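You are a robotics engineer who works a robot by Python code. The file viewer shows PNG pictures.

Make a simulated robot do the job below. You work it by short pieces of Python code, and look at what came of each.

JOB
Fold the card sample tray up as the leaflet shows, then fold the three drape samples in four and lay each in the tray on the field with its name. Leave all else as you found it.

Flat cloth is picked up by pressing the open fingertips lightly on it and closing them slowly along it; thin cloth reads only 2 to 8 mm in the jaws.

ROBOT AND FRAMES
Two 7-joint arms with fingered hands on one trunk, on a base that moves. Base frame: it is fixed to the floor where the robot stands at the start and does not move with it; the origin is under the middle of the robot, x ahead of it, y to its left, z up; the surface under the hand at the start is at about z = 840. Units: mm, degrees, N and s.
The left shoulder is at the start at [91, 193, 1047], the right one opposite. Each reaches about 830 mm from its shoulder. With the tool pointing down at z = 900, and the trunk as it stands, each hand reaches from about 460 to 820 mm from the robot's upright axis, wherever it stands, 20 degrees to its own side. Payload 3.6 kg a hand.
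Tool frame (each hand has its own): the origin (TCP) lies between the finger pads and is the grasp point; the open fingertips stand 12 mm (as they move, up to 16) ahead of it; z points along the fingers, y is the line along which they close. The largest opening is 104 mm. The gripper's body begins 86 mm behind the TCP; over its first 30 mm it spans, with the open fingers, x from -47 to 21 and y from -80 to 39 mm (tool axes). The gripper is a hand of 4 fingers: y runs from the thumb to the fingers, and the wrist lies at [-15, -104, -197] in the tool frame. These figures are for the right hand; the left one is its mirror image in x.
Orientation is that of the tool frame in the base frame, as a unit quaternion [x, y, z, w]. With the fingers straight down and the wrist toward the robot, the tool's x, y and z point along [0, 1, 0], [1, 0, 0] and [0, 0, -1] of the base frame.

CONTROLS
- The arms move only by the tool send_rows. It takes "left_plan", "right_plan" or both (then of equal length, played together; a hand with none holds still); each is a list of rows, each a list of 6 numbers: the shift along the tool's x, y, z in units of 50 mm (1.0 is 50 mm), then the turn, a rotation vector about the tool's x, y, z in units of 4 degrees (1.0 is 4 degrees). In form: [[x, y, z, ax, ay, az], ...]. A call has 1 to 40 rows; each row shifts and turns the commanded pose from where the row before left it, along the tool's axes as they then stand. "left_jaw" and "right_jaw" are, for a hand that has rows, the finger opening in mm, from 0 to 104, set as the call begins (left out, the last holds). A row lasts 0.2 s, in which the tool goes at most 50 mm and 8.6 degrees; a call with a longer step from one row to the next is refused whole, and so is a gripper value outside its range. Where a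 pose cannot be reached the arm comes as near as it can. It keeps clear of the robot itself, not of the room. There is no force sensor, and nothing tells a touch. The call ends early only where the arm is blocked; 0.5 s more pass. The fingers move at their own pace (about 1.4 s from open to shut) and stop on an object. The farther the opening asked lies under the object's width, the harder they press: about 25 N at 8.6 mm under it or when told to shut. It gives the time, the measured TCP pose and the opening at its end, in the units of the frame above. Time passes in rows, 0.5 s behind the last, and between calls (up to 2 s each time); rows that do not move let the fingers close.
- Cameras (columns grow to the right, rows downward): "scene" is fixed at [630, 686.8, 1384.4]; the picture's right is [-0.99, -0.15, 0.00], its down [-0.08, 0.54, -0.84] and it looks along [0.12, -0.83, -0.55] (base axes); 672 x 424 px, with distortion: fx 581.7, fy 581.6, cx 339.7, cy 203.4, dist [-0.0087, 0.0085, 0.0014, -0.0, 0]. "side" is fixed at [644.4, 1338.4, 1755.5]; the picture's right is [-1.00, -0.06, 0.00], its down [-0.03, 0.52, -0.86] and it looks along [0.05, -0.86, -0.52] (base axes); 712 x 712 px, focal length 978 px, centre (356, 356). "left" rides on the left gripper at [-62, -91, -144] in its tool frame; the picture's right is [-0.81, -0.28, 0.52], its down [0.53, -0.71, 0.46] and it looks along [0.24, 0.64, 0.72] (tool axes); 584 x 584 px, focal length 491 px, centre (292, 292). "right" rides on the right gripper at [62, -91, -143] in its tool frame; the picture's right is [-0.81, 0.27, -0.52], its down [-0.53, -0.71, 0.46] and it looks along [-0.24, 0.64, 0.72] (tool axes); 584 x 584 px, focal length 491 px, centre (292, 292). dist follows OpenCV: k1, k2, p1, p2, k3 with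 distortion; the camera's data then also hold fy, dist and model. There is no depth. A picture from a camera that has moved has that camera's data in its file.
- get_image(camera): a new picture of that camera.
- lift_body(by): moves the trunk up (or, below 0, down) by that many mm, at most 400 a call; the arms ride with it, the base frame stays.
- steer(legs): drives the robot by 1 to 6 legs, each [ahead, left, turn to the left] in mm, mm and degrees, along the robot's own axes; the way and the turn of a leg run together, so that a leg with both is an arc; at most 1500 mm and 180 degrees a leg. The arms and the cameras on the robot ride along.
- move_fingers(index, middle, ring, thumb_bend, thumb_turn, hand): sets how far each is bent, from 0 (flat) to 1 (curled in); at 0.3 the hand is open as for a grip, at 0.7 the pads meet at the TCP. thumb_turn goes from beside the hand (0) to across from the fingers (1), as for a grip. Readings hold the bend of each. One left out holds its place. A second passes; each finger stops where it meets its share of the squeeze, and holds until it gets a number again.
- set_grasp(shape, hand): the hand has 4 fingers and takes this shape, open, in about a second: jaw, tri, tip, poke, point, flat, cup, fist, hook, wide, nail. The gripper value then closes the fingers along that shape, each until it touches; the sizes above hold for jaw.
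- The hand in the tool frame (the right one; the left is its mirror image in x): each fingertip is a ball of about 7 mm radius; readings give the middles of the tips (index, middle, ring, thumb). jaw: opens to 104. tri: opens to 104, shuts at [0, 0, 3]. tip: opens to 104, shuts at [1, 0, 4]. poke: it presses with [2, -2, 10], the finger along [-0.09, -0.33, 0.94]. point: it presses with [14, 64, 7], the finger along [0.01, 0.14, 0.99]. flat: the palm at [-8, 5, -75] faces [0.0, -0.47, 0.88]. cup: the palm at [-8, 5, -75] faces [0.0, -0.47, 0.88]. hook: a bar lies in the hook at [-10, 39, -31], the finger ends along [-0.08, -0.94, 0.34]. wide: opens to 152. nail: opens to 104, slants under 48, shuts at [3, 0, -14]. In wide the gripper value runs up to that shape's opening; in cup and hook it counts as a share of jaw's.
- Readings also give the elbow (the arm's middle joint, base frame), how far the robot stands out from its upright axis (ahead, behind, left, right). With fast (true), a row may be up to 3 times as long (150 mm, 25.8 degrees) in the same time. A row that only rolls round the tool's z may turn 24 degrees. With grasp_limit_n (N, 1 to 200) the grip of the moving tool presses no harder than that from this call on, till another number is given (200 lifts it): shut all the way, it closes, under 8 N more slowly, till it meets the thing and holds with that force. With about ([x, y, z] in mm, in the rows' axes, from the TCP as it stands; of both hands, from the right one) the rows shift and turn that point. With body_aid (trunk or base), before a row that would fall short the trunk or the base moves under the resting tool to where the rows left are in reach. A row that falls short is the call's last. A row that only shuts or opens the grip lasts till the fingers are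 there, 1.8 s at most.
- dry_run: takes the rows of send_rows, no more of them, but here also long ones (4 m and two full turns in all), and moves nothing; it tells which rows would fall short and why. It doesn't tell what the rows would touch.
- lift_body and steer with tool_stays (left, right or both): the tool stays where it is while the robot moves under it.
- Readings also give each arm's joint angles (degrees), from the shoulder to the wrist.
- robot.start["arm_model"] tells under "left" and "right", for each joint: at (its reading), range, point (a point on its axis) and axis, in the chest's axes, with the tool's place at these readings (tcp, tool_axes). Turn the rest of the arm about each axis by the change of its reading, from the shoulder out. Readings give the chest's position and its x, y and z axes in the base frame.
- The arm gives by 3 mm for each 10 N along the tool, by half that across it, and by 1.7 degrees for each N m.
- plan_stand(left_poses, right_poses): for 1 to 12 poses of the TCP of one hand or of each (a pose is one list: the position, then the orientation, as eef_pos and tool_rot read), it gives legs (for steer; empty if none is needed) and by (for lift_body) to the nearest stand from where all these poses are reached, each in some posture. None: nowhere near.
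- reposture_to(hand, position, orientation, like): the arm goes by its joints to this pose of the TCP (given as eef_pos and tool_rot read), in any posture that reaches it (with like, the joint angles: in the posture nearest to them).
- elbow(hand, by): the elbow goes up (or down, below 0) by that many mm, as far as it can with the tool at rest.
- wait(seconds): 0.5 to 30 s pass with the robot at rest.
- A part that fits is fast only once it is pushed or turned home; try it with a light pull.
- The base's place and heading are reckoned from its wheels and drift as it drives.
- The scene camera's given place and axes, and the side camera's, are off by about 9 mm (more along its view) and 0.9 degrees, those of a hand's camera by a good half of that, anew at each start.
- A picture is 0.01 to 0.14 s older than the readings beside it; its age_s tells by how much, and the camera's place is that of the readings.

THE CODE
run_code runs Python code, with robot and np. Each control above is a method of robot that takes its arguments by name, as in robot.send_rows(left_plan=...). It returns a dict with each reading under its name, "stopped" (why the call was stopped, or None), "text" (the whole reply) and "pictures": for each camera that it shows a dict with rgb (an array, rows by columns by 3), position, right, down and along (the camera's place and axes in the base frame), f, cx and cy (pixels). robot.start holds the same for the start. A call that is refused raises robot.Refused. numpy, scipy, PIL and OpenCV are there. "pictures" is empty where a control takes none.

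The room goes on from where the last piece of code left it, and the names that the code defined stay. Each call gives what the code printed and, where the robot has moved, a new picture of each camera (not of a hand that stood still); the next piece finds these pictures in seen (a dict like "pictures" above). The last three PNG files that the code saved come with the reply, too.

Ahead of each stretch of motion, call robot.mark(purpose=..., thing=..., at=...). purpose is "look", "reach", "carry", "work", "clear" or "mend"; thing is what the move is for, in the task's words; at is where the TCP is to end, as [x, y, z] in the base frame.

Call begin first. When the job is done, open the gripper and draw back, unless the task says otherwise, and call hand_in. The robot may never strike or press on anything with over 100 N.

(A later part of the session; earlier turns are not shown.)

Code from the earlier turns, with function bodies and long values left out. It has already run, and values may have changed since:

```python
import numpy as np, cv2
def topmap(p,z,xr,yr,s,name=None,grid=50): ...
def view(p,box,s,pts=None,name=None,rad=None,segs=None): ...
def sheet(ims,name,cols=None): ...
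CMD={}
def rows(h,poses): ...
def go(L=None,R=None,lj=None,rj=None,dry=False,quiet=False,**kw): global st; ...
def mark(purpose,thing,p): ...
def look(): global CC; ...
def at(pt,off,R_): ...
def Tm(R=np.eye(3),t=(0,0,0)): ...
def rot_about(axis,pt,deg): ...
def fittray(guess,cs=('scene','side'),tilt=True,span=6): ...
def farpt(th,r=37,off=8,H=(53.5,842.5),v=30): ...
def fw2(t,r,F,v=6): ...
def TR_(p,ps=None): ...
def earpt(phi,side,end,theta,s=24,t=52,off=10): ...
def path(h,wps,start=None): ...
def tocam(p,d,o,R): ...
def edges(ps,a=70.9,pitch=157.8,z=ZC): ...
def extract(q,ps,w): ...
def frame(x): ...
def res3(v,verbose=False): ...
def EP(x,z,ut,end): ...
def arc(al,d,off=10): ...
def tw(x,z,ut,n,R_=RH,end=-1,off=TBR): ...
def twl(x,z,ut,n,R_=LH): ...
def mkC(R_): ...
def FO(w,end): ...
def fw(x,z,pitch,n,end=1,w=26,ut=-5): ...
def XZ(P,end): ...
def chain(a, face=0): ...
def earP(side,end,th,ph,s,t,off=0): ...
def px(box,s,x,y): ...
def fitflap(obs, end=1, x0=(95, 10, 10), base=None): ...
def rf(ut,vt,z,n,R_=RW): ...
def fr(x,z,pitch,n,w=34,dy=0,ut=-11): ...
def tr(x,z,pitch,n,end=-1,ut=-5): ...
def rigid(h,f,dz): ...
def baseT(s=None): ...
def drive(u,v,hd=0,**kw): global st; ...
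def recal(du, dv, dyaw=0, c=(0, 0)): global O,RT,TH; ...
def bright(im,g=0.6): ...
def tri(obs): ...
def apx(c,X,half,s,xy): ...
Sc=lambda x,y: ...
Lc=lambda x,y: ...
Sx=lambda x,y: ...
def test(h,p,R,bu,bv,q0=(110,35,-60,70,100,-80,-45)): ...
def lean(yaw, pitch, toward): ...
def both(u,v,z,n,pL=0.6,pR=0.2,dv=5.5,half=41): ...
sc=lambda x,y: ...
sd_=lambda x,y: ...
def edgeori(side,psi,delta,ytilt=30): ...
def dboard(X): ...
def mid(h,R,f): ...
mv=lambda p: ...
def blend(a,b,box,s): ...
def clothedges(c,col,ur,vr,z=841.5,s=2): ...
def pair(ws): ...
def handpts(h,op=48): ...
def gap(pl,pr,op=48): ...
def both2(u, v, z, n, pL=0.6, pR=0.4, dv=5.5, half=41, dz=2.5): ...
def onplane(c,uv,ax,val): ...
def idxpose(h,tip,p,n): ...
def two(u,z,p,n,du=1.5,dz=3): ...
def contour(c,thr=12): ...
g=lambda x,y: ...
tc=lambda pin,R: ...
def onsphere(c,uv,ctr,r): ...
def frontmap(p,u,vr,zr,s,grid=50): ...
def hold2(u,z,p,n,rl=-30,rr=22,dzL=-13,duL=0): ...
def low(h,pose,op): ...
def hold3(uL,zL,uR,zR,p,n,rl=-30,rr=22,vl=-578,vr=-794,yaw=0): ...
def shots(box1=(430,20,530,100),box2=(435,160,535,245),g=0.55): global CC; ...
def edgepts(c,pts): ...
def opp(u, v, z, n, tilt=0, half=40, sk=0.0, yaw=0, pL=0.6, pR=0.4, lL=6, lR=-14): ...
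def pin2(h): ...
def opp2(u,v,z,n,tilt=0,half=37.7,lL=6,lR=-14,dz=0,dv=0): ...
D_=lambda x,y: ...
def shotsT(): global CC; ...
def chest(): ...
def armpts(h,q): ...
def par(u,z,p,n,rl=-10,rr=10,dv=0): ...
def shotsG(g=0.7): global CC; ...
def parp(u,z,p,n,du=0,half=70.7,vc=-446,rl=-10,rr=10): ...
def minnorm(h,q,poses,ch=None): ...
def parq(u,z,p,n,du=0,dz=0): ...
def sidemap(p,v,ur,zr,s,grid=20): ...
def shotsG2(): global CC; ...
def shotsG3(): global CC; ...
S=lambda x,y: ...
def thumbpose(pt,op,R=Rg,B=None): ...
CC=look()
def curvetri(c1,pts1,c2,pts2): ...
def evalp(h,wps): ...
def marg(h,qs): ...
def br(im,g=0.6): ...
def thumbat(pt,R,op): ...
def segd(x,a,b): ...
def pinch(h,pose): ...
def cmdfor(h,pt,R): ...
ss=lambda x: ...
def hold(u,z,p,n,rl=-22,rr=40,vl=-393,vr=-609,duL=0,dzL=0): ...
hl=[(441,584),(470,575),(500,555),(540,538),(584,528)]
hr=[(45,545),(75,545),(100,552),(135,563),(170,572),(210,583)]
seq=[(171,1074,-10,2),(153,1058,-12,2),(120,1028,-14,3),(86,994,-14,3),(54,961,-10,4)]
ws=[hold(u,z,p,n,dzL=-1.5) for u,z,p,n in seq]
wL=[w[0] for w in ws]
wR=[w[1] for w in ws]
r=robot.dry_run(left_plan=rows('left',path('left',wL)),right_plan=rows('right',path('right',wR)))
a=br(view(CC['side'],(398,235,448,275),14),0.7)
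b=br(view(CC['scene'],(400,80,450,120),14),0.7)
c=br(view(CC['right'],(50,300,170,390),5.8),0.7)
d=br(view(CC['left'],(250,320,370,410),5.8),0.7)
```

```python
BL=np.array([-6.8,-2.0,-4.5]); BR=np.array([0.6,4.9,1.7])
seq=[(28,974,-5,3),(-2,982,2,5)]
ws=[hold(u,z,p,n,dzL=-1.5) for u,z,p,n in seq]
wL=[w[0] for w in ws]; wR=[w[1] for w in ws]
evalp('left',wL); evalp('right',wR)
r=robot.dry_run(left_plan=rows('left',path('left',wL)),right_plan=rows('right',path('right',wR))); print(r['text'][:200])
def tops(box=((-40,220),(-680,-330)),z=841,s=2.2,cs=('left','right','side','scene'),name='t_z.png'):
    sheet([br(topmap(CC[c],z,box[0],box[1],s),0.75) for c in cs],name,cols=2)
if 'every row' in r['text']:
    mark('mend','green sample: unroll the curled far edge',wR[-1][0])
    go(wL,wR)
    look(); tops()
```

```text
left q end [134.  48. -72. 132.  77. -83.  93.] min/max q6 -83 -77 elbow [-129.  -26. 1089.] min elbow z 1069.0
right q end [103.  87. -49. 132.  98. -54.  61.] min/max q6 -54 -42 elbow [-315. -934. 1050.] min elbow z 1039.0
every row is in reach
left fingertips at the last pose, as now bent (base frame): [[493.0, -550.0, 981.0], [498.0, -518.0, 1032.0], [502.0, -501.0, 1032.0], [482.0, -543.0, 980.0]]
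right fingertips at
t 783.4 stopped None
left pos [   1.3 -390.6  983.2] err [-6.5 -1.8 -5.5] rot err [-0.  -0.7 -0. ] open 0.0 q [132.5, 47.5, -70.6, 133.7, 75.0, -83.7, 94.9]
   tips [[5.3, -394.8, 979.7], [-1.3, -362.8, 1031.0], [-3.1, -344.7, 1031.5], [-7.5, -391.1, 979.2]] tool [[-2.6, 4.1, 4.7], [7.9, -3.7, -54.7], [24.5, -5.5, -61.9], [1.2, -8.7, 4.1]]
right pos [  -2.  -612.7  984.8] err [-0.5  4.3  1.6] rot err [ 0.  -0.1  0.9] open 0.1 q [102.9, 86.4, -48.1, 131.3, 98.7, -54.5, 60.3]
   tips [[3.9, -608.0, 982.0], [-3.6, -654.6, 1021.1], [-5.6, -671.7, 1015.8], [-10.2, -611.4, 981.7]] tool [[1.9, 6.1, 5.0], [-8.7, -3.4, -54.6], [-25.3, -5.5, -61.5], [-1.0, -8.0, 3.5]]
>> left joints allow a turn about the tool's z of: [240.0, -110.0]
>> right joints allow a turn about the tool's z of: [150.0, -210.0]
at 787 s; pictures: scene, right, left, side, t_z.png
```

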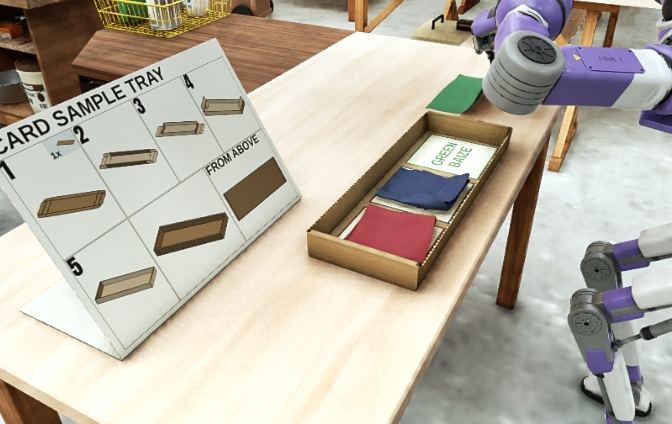

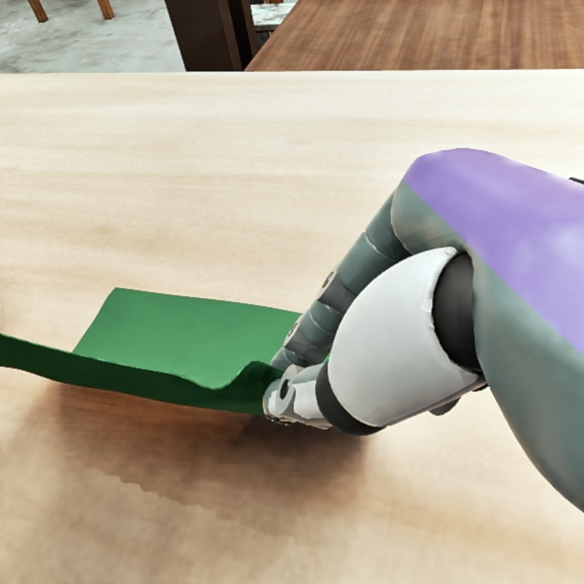

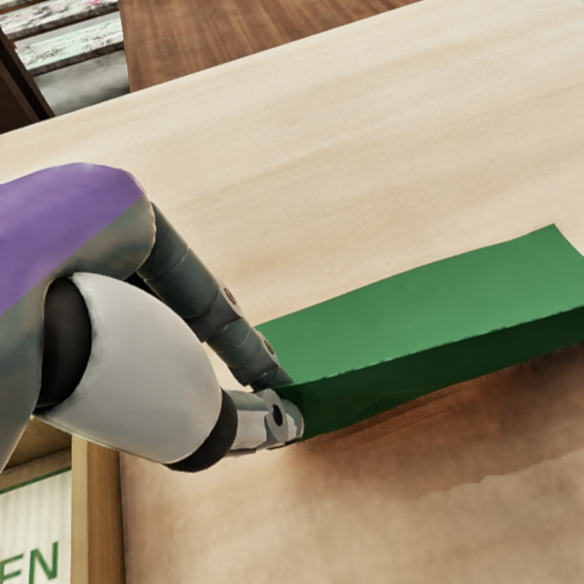

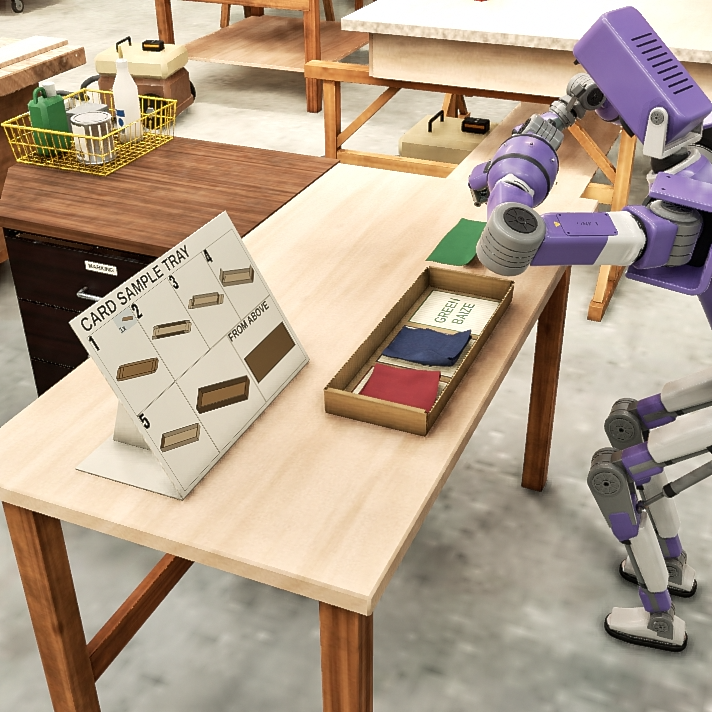

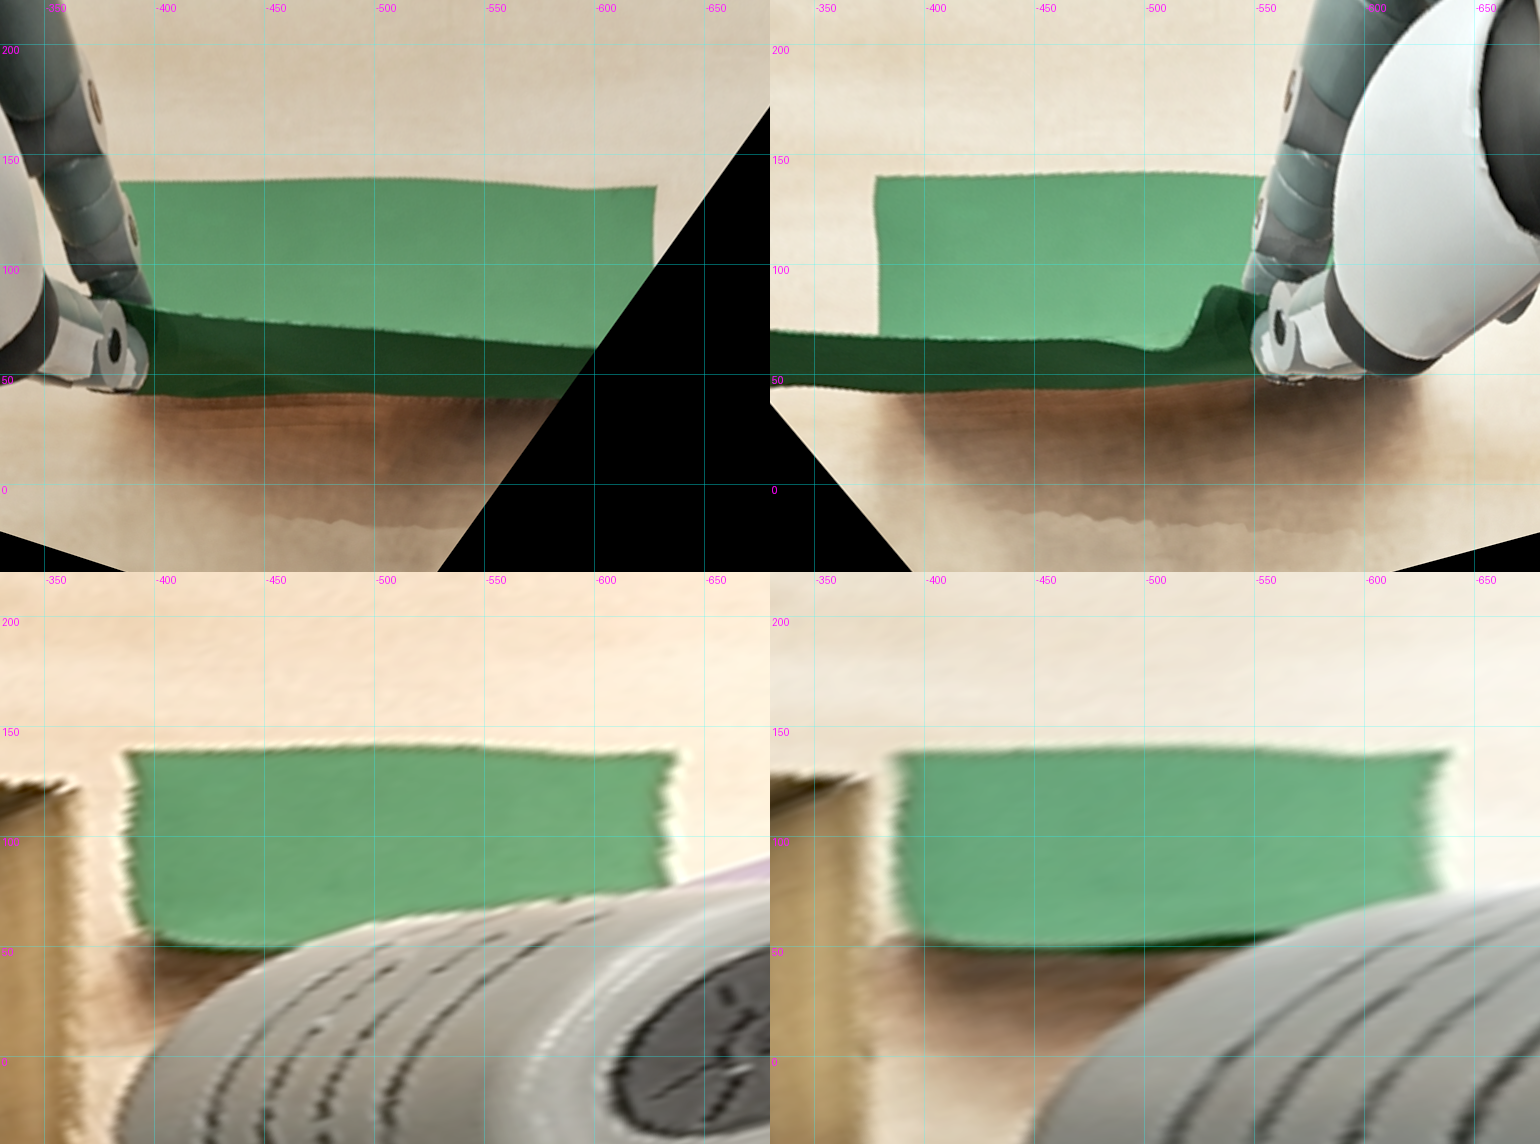

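```python
uf=137.5
seq=[(uf-128,962,2,40,3),(uf-104,942,4,40,3),(uf-79,922,8,38,3),(uf-56,902,14,36,3),(uf-37,885,24,34,3),(uf-27,873,33,32,4)]
BL=np.array([-6.5,-2.0,-4.5]); BR=np.array([0.0,4.5,1.6])
ws=[hold(u,z,p,n,rr=rr,dzL=-0.5,duL=3*(i+1)/6) for i,(u,z,p,rr,n) in enumerate(seq)]
wL=[w[0] for w in ws]; wR=[w[1] for w in ws]
evalp('left',wL); evalp('right',wR)
for op in (0,28): print(op,low('left',wL[-1][:2],op),low('right',wR[-1][:2],op))
r=robot.dry_run(left_plan=rows('left',path('left',wL)),right_plan=rows('right',path('right',wR))); print(r['text'][:200])
```

```text
left q end [122.  31. -77.  81.  92. -83.  63.] min/max q6 -83 -76 elbow [ -72. -103. 1036.] min elbow z 1036.0
right q end [109.  51. -61.  85.  95. -85.  50.] min/max q6 -85 -51 elbow [-145. -849.  998.] min elbow z 997.0
0 (862.7, array([-0.,  7.,  4.,  9.])) (858.0, array([0., 7., 4., 9.]))
28 (855.1, array([-0., 21.,  4.,  9.])) (850.4, array([ 0., 21.,  4.,  9.]))
every row is in reach
left fingertips at the last pose, as now bent (base frame): [[602.0, -590.0, 870.0], [632.0, -567.0, 918.0], [637.0, -550.0, 919.0], [592.0, -583.0, 876.0]]
right fingertips at t
at 790 s; pictures: scene, side
```

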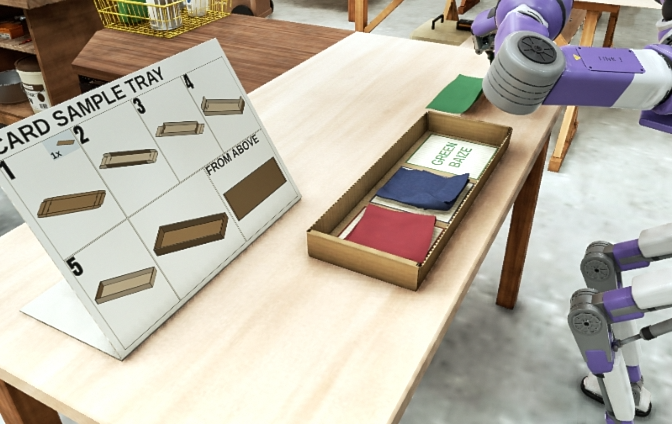

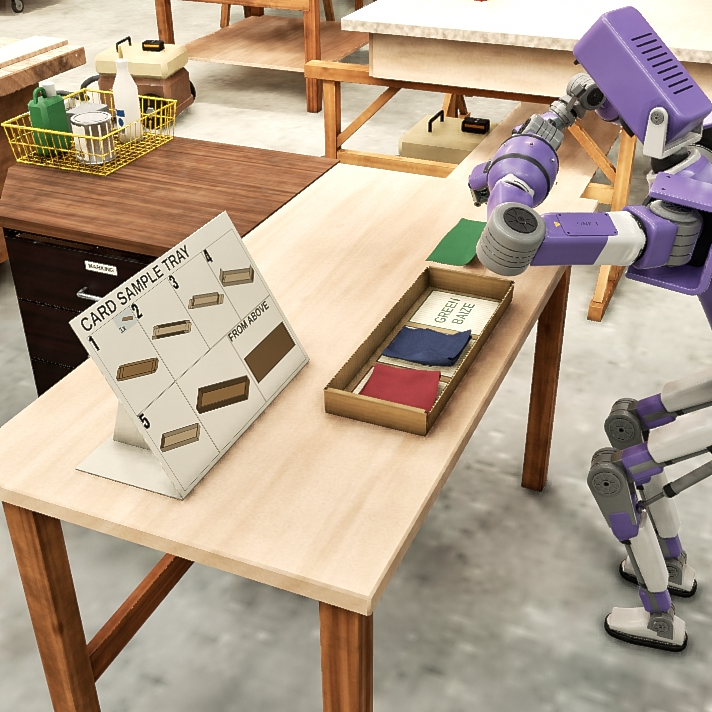

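```python
mark('mend','green sample: first fold',wR[-1][0])
go(wL,wR)
look(); tops()
a=br(view(CC['side'],(405,195,505,275),7),0.7); b=br(view(CC['scene'],(405,45,505,125),7),0.7)
sheet([a,b],'s_z.png')
```

```text
t 795.8 stopped None
left pos [ 120.5 -390.7  875.8] err [-3.9 -1.9 -2.8] rot err [-0.3 -0.5  0.2] open 0.0 q [121.0, 31.3, -77.4, 83.1, 91.1, -82.0, 64.0]
   tips [[122.2, -394.9, 870.8], [143.0, -362.6, 917.9], [141.6, -344.5, 919.1], [110.9, -391.2, 876.9]] tool [[-2.6, 4.1, 4.7], [7.9, -3.7, -54.7], [24.5, -5.5, -61.9], [1.2, -8.7, 4.1]]
right pos [ 113.3 -609.1  874.9] err [0.1 7.1 1.2] rot err [0.7 0.  1. ] open 0.1 q [107.7, 49.8, -59.8, 84.8, 95.0, -84.9, 49.7]
   tips [[116.6, -604.7, 868.9], [133.8, -645.4, 911.3], [130.7, -663.2, 909.8], [104.7, -608.2, 876.3]] tool [[1.9, 6.1, 5.0], [-8.7, -3.4, -54.6], [-25.3, -5.5, -61.5], [-1.0, -8.0, 3.5]]
>> left joints allow a turn about the tool's z of: [110.0, -80.0]
>> right joints allow a turn about the tool's z of: [90.0, -100.0]
at 799 s; pictures: scene, right, left, side, t_z.png, s_z.png
```

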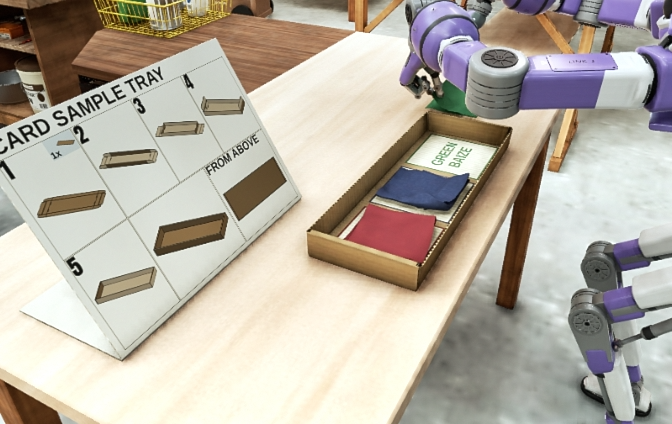

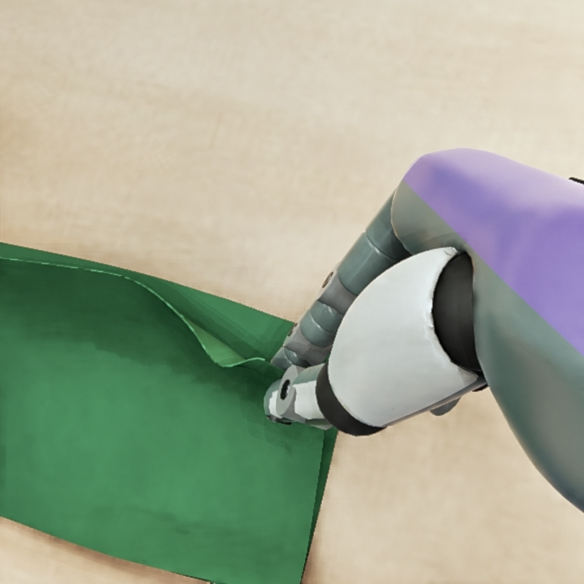

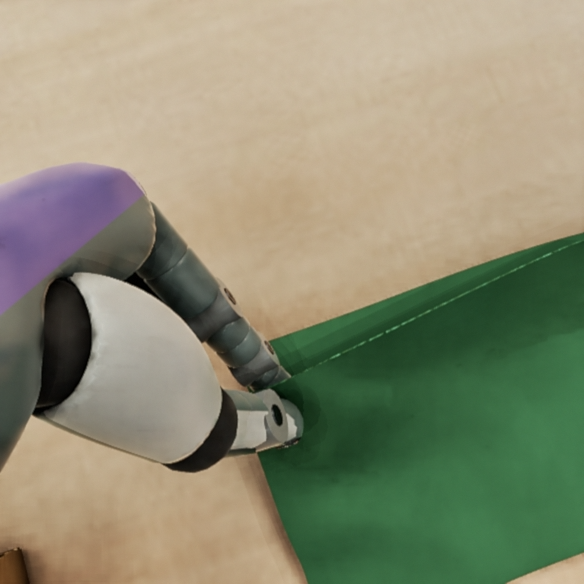

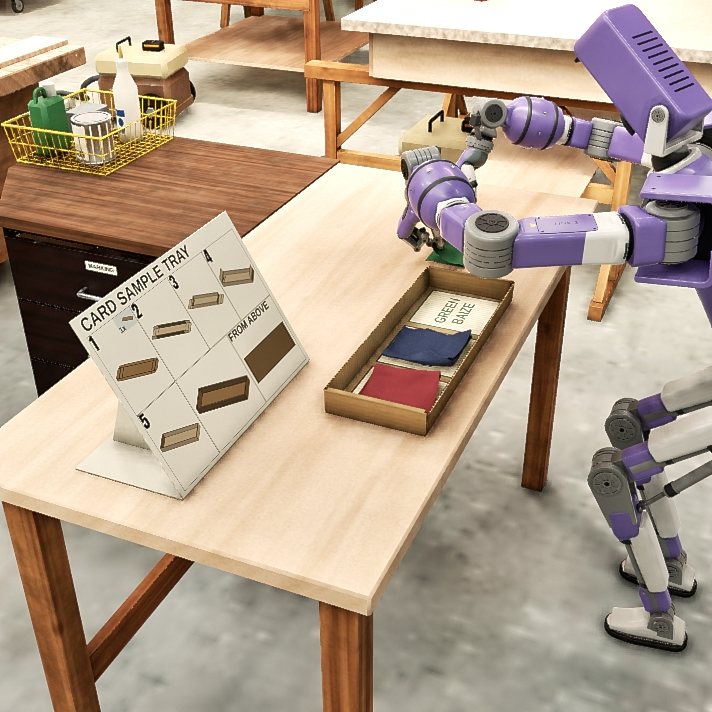

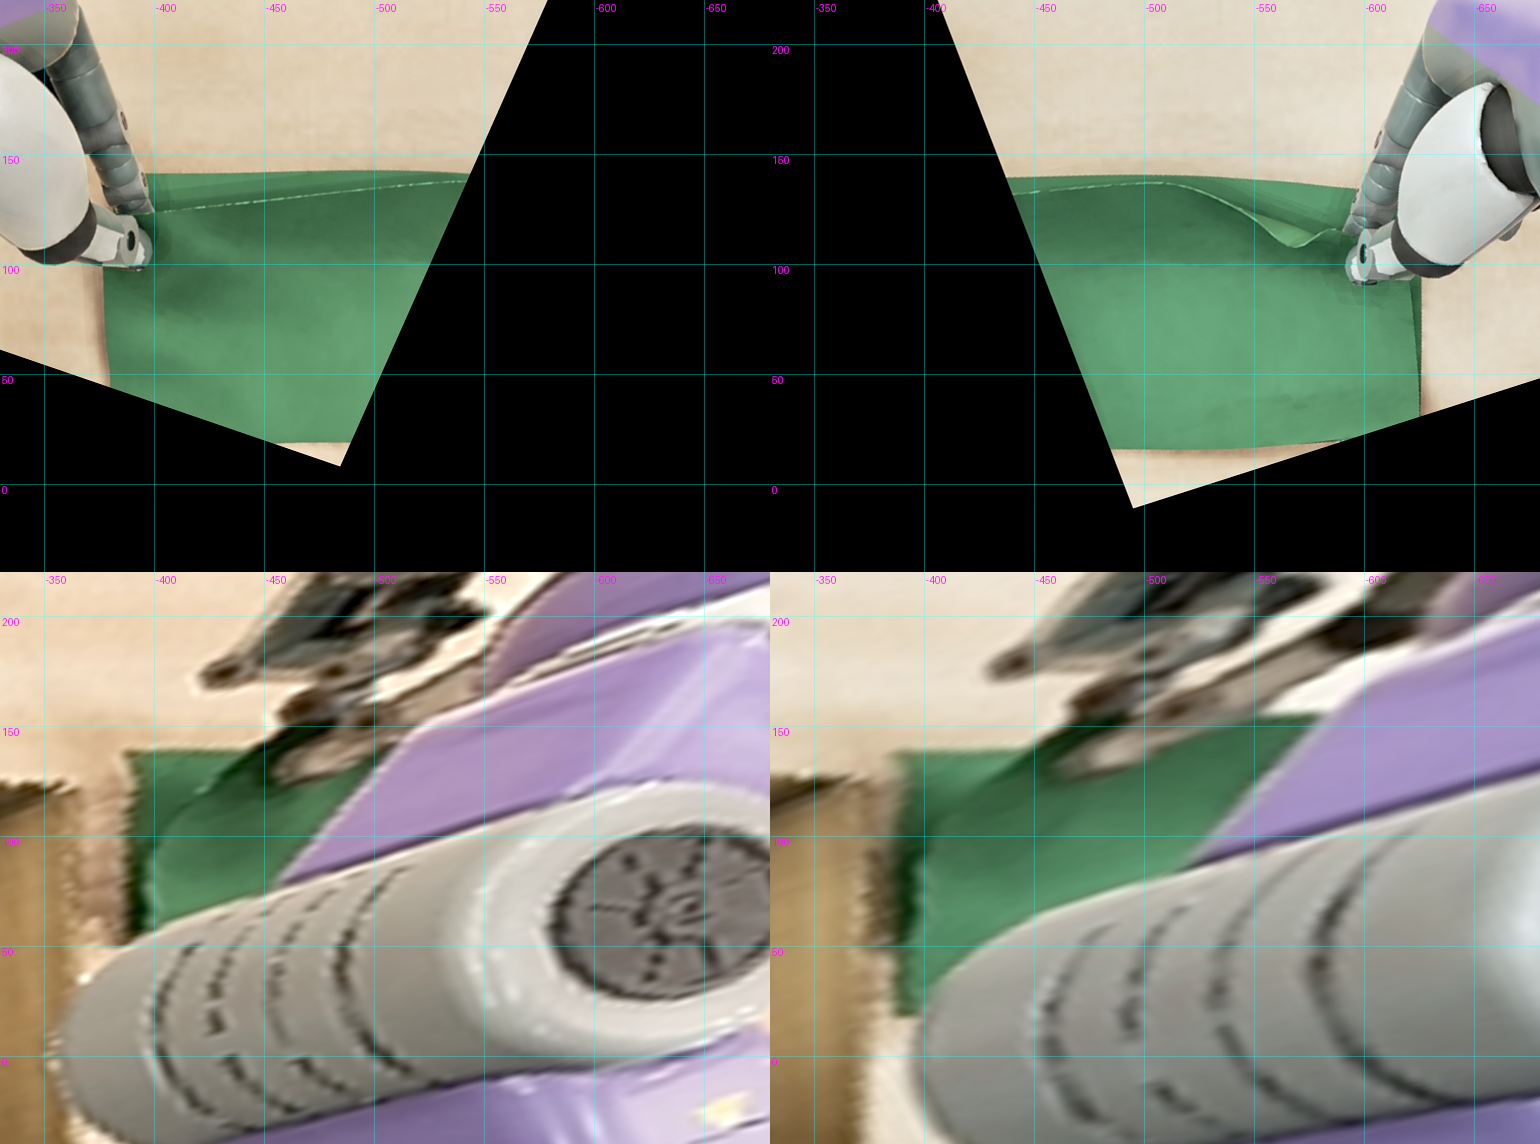

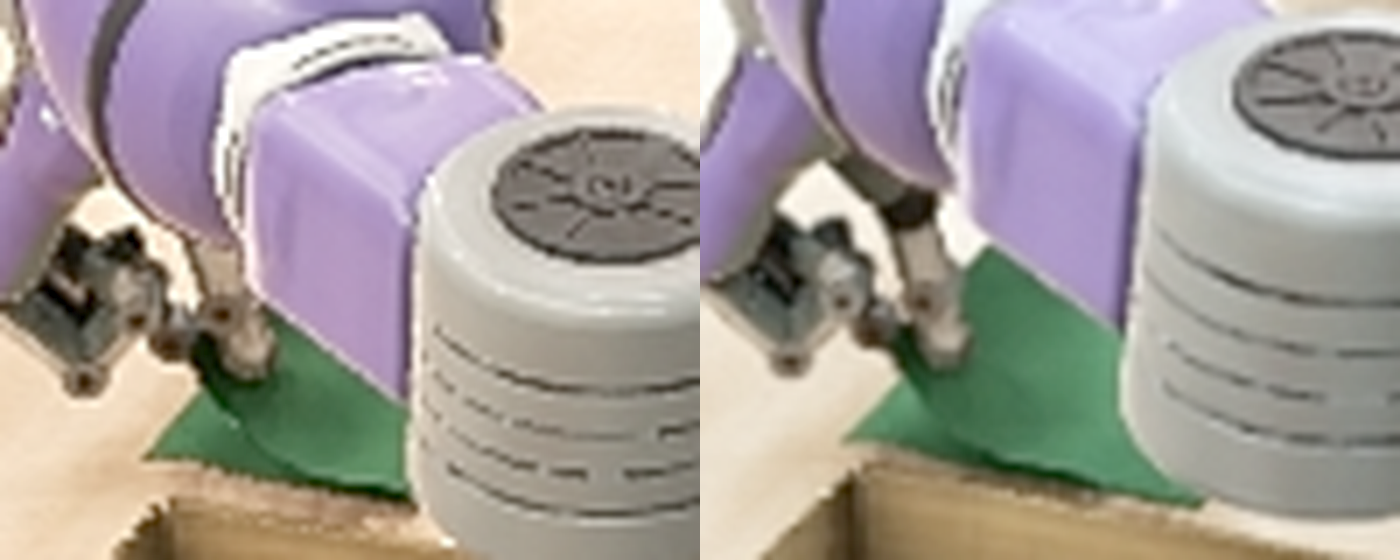

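```python
u0=uf-27
seq=[(u0+11,873,27,4),(u0+30,879,24,3),(u0+34,925,18,4)]
ws=[hold(u,z,p,n,rr=32,dzL=-0.5,duL=3) for u,z,p,n in seq]
wL=[w[0] for w in ws]; wR=[w[1] for w in ws]
r=robot.dry_run(left_plan=rows('left',path('left',wL)),right_plan=rows('right',path('right',wR))); print(r['text'][:60])
if 'every row' in r['text']:
    mark('clear','green sample',wR[-1][0])
    go(wL,wR,lj=28,rj=28)
    look(); tops()
```

```text
every row is in reach
left fingertips at the last pose, as n
t 805.5 stopped None
left pos [ 151.9 -389.9  929.4] err [-6.  -1.1 -2.3] rot err [-0.2 -0.4  0.1] open 27.8 q [126.4, 33.2, -76.3, 87.8, 83.6, -77.4, 65.2]
   tips [[170.6, -390.5, 919.6], [160.2, -364.8, 969.4], [158.0, -345.8, 970.6], [129.8, -391.7, 933.4]] tool [[0.9, 20.8, 3.6], [7.9, -4.1, -47.1], [25.3, -6.6, -54.7], [-0.6, -22.3, 3.3]]
right pos [ 144.8 -608.6  926.8] err [-1.7  7.6  0.5] rot err [0.4 0.2 0.7] open 28.1 q [111.7, 51.5, -57.7, 88.6, 90.4, -78.3, 48.5]
   tips [[164.4, -606.2, 916.6], [152.3, -641.3, 961.0], [149.0, -659.6, 960.7], [123.2, -607.3, 930.6]] tool [[-0.1, 21.9, 4.2], [-9.1, -3.9, -46.9], [-25.2, -7.2, -55.5], [-0.3, -21.7, 3.5]]
>> left joints allow a turn about the tool's z of: [110.0, -90.0]
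>> right joints allow a turn about the tool's z of: [100.0, -100.0]
at 805 s; pictures: scene, right, left, side, t_z.png
```

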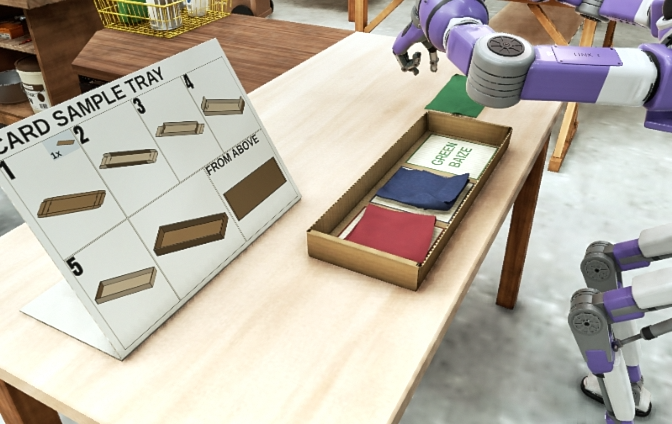

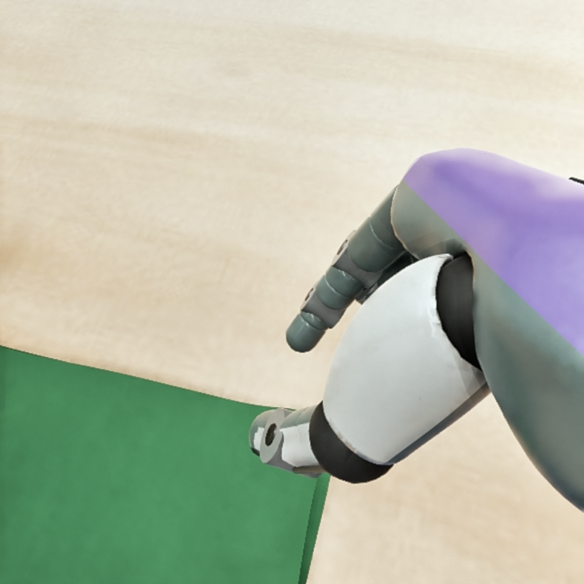

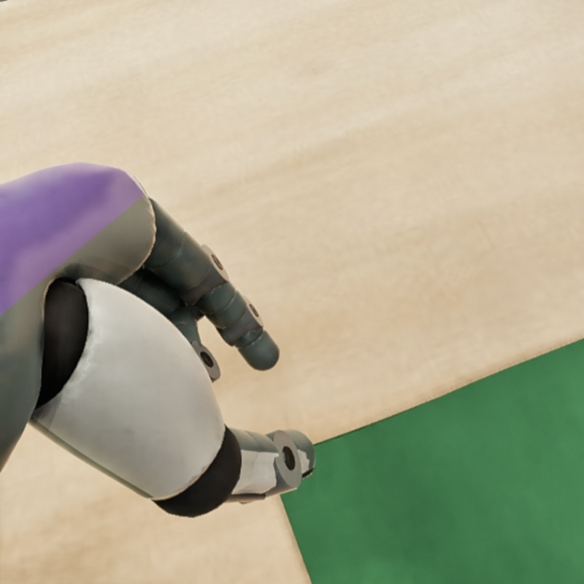

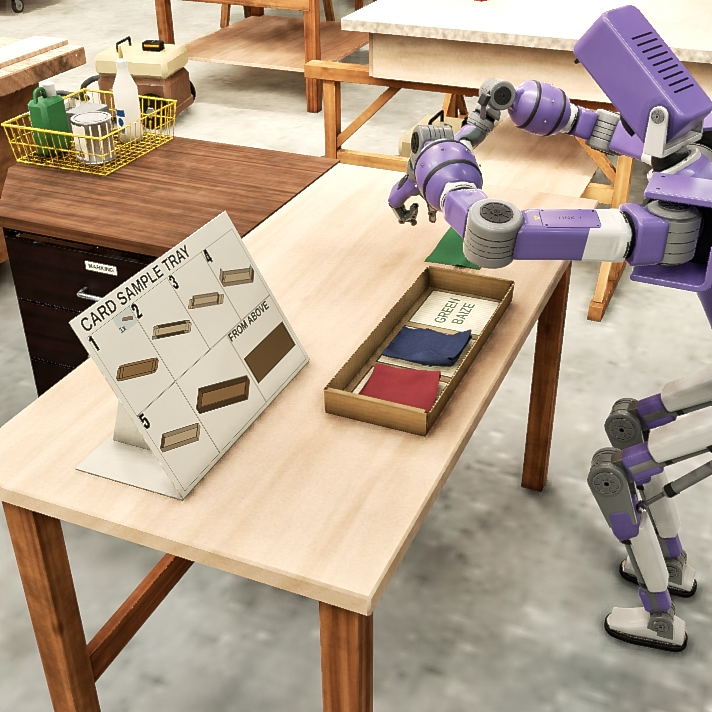

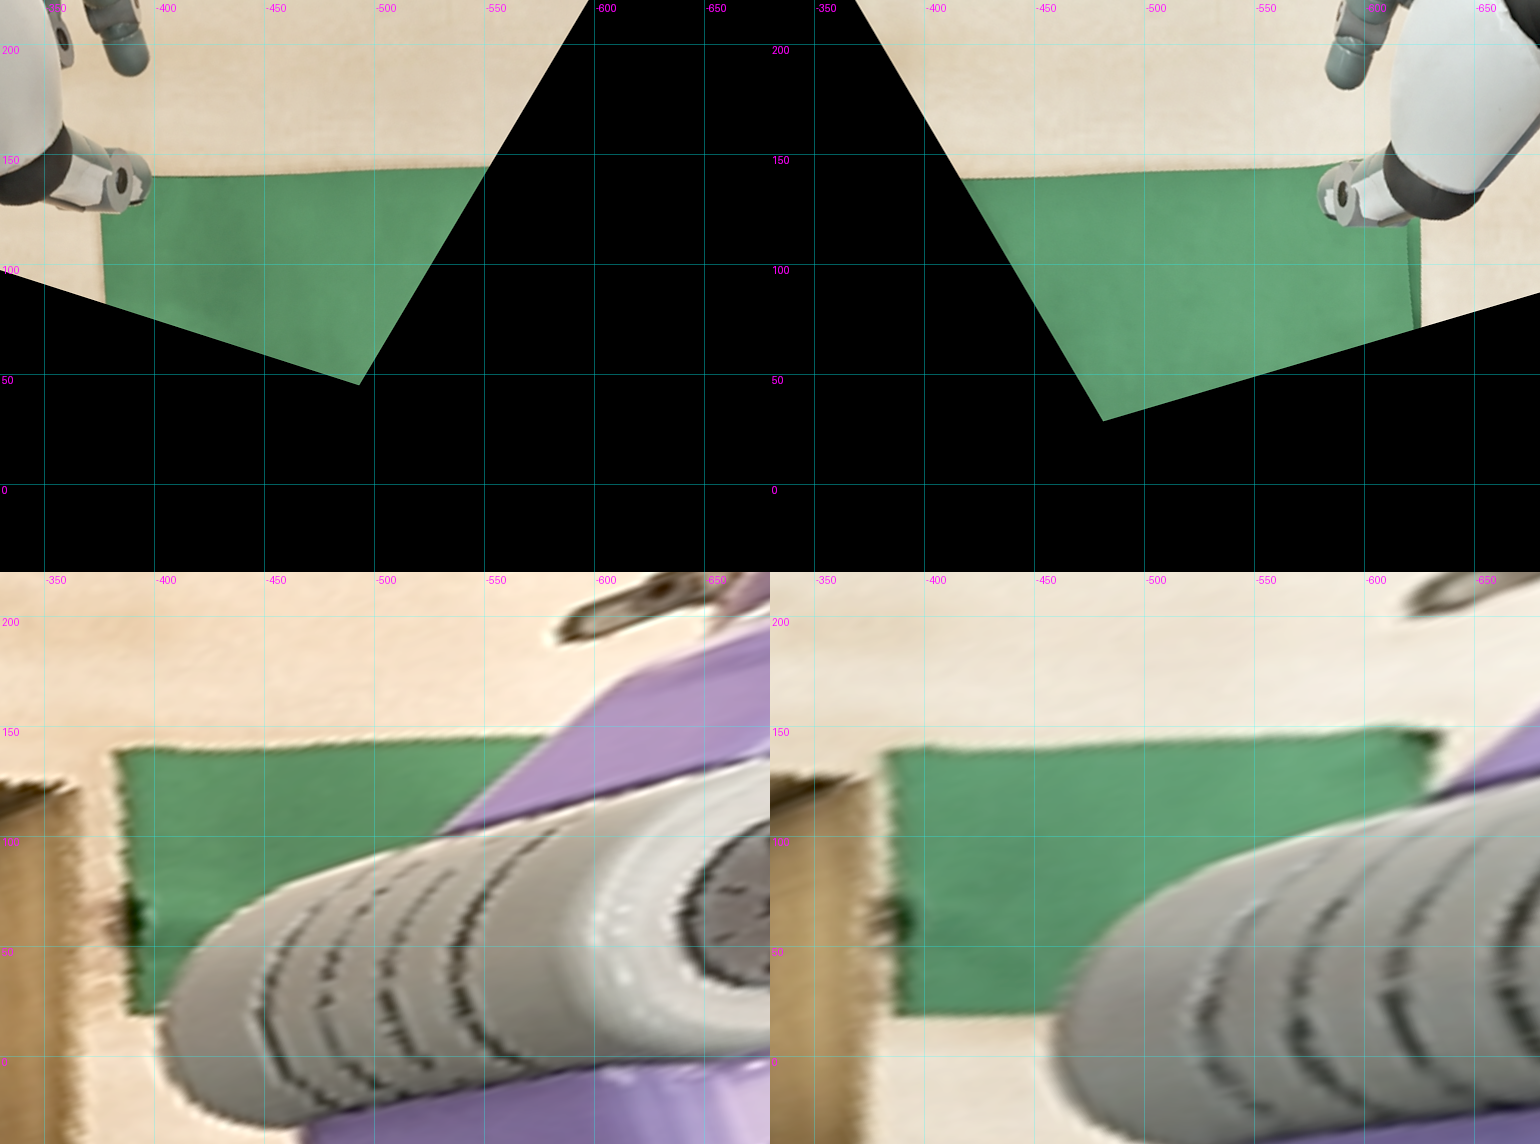

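```python
hL,hR=opp(79,-502,888,6,half=39)
wL=[((150,-430,935),mid('left',hL[1],0.45),6),((132,-482,912),mid('left',hL[1],0.9),6),(hL[0],hL[1],4)]
wR=[((95,-580,935),mid('right',hR[1],0.45),6),((48,-522,912),mid('right',hR[1],0.9),6),(hR[0],hR[1],4)]
evalp('left',wL); evalp('right',wR)
PL=path('left',wL);PR=path('right',wR); print([round(gap(a,b,48)) for a,b in zip(PL,PR)])
print([low('left',a,48)[0] for a in PL],[low('right',a,48)[0] for a in PR])
r=robot.dry_run(left_plan=rows('left',PL),right_plan=rows('right',PR)); print(r['text'][:300])
print(np.abs(np.array(rows('left',PL))[:,3:]).max()*4,np.abs(np.array(rows('right',PR))[:,3:]).max()*4)
```

```text
left q end [118.  12. -69.  66. 102. -79. -37.] min/max q6 -79 -74 elbow [ -45. -199. 1020.] min elbow z 1020.0
right q end [105.  48. -58. 117.  90. -72. -31.] min/max q6 -78 -72 elbow [-137. -837.  983.] min elbow z 983.0
[191, 174, 156, 138, 117, 97, 79, 66, 51, 37, 36, 40, 41, 39, 36, 36]
[911.1, 912.7, 914.4, 916.0, 917.4, 918.4, 918.1, 916.0, 912.4, 908.0, 903.2, 898.6, 893.2, 886.9, 880.9, 876.4] [907.5, 910.9, 914.4, 917.7, 920.2, 921.7, 920.6, 917.1, 912.7, 907.8, 902.8, 898.2, 892.6, 885.8, 879.3, 874.2]
every row is in reach
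left fingertips at the last pose, as now bent (base frame): [[553.0, -708.0, 882.0], [573.0, -689.0, 933.0], [591.0, -692.0, 939.0], [567.0, -667.0, 884.0]]
right fingertips at the last pose, as now bent (base frame): [[499.0, -640.0, 886.0], [487.0, -664.0, 937.0], [499.0, -67
6.796108162122161 7.032040497621723
at 805 s; pictures: scene, side
```

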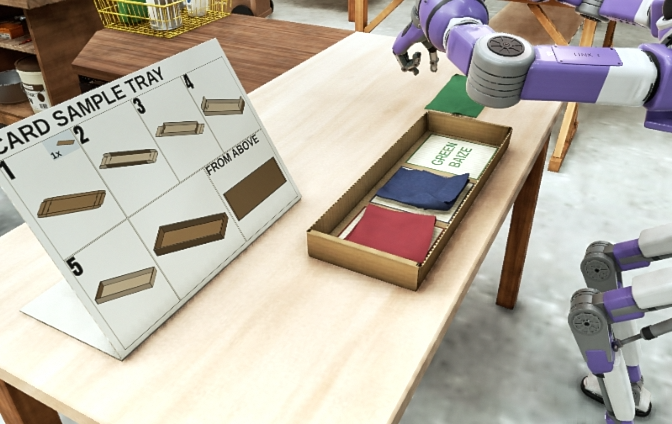

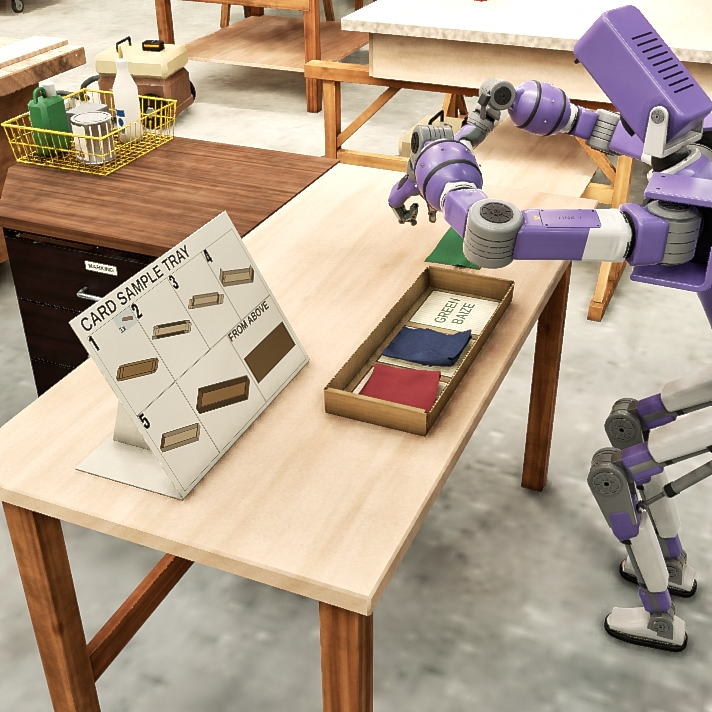

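```python
mark('reach','green sample: middle of the strip',hR[0])
go(wL,wR,lj=48,rj=48)
look(); tops(box=((-20,190),(-660,-340)),z=843,s=2.4)
shotsG4=dict(CC)
```

```text
t 809.1 stopped None
left pos [ 115.5 -499.7  886.4] err [-5.  -1.  -3.4] rot err [-0.2 -0.2  0.2] open 47.6 q [118.4, 12.9, -69.6, 67.6, 102.1, -78.0, -35.6]
   tips [[115.0, -530.2, 881.6], [128.1, -495.8, 932.5], [146.2, -493.4, 938.3], [115.1, -467.2, 883.5]] tool [[-0.1, 30.6, 4.6], [7.9, -4.1, -47.1], [25.3, -6.6, -54.7], [0.0, -32.4, 3.1]]
right pos [  40.6 -498.2  890.4] err [-0.9  6.   3.1] rot err [0.3 0.1 0.5] open 46.2 q [105.2, 46.7, -57.1, 116.1, 90.5, -73.0, -30.6]
   tips [[41.7, -467.2, 886.7], [38.2, -502.1, 938.1], [51.8, -505.2, 950.3], [41.7, -529.6, 888.1]] tool [[-0.5, 31.0, 3.9], [-9.1, -3.9, -46.9], [-25.2, -7.2, -55.5], [-0.3, -31.4, 2.5]]
>> left joints allow a turn about the tool's z of: [40.0, -70.0]
>> right joints allow a turn about the tool's z of: [160.0, -110.0]
at 809 s; pictures: scene, right, left, side, t_z.png
```

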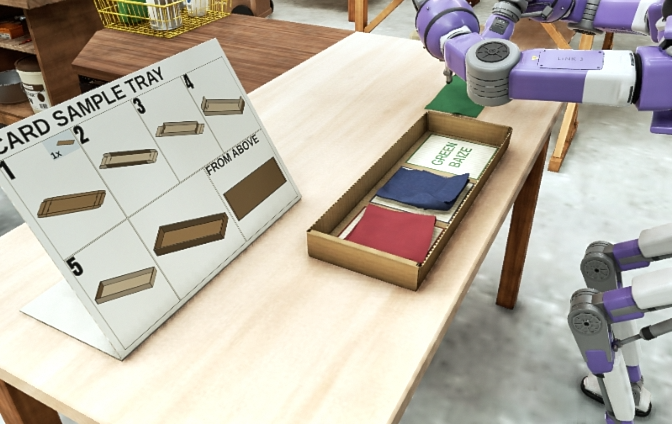

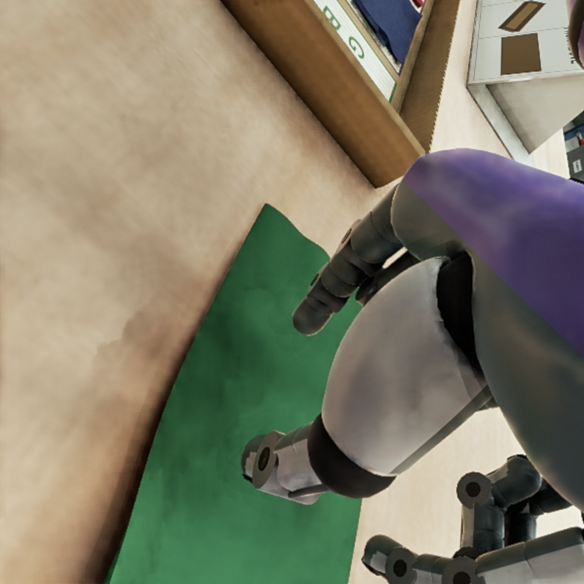

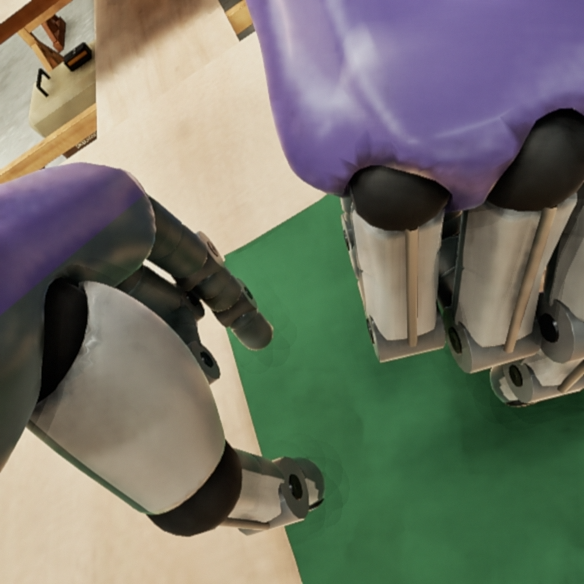

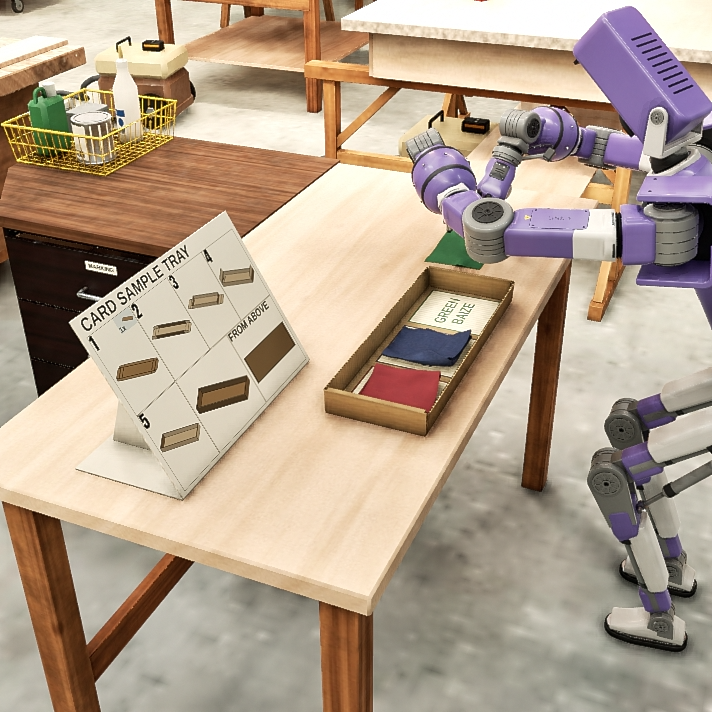

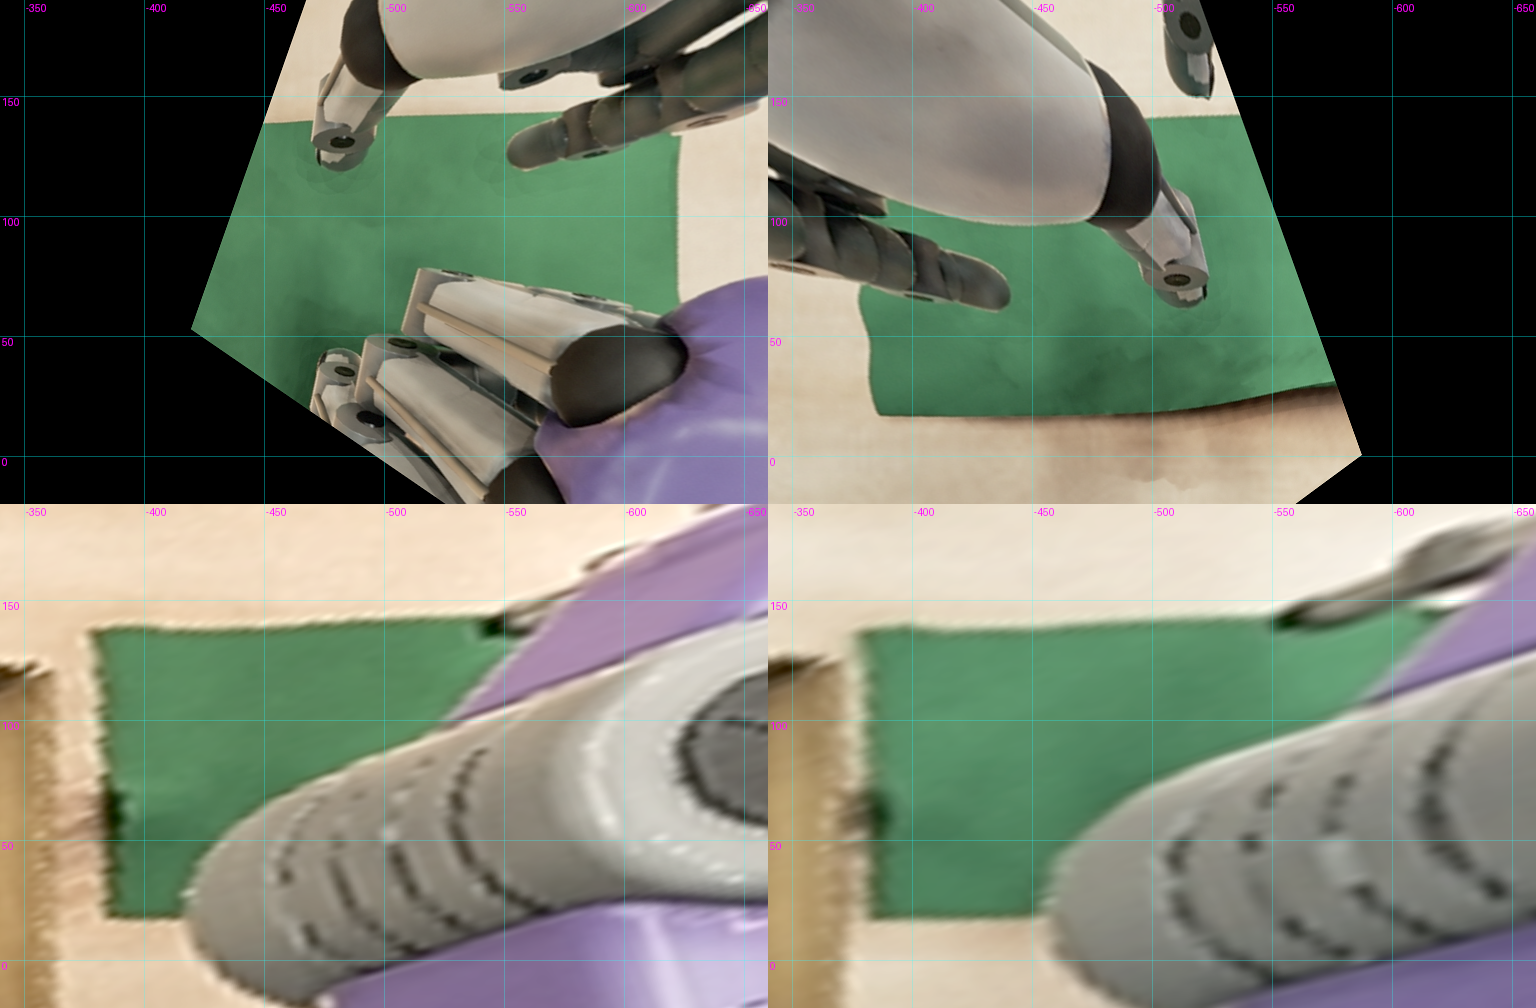

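```python
pL=CMD['left'][0]+np.array([3,-3.8,0]); pR=CMD['right'][0]+np.array([-2,-7,0])
zL,zR=854.0,847.8
wL=[((pL[0],pL[1],zL+8),None,4),((pL[0],pL[1],zL),None,4),(None,None,1)]
wR=[((pR[0],pR[1],zR+8),None,4),((pR[0],pR[1],zR),None,4),(None,None,1)]
mark('reach','green sample: middle of the strip',wR[1][0])
go(wL,wR)
look()
sheet([br(view(CC[c],(120,230,420,560),2.4),0.75) for c in ('left','right')],'h_z.png')
```

```text
t 810.9 stopped None
left pos [ 119.7 -505.3  852.5] err [-3.8 -2.8 -1.5] rot err [-0.3 -0.4  0.3] open 47.4 q [115.0, 12.0, -70.2, 66.3, 100.1, -75.6, -37.8]
   tips [[119.9, -535.6, 848.5], [132.2, -501.4, 898.6], [150.2, -498.8, 904.5], [119.3, -472.9, 849.6]] tool [[0.5, 30.4, 3.8], [7.9, -4.1, -47.1], [25.3, -6.6, -54.7], [0.0, -32.4, 3.1]]
right pos [  37.8 -506.2  852.6] err [-1.7  5.   4.8] rot err [0.4 0.  0.4] open 46.7 q [101.0, 49.2, -59.4, 117.2, 87.8, -68.5, -33.2]
   tips [[39.1, -475.2, 848.9], [35.4, -510.1, 900.3], [48.9, -513.3, 912.5], [38.5, -538.3, 849.0]] tool [[-0.5, 31.0, 3.9], [-9.1, -3.9, -46.9], [-25.2, -7.2, -55.5], [0.4, -32.1, 3.6]]
>> left joints allow a turn about the tool's z of: [30.0, -70.0]
>> right joints allow a turn about the tool's z of: [100.0, -110.0]
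at 811 s; pictures: scene, right, left, side, h_z.png
```

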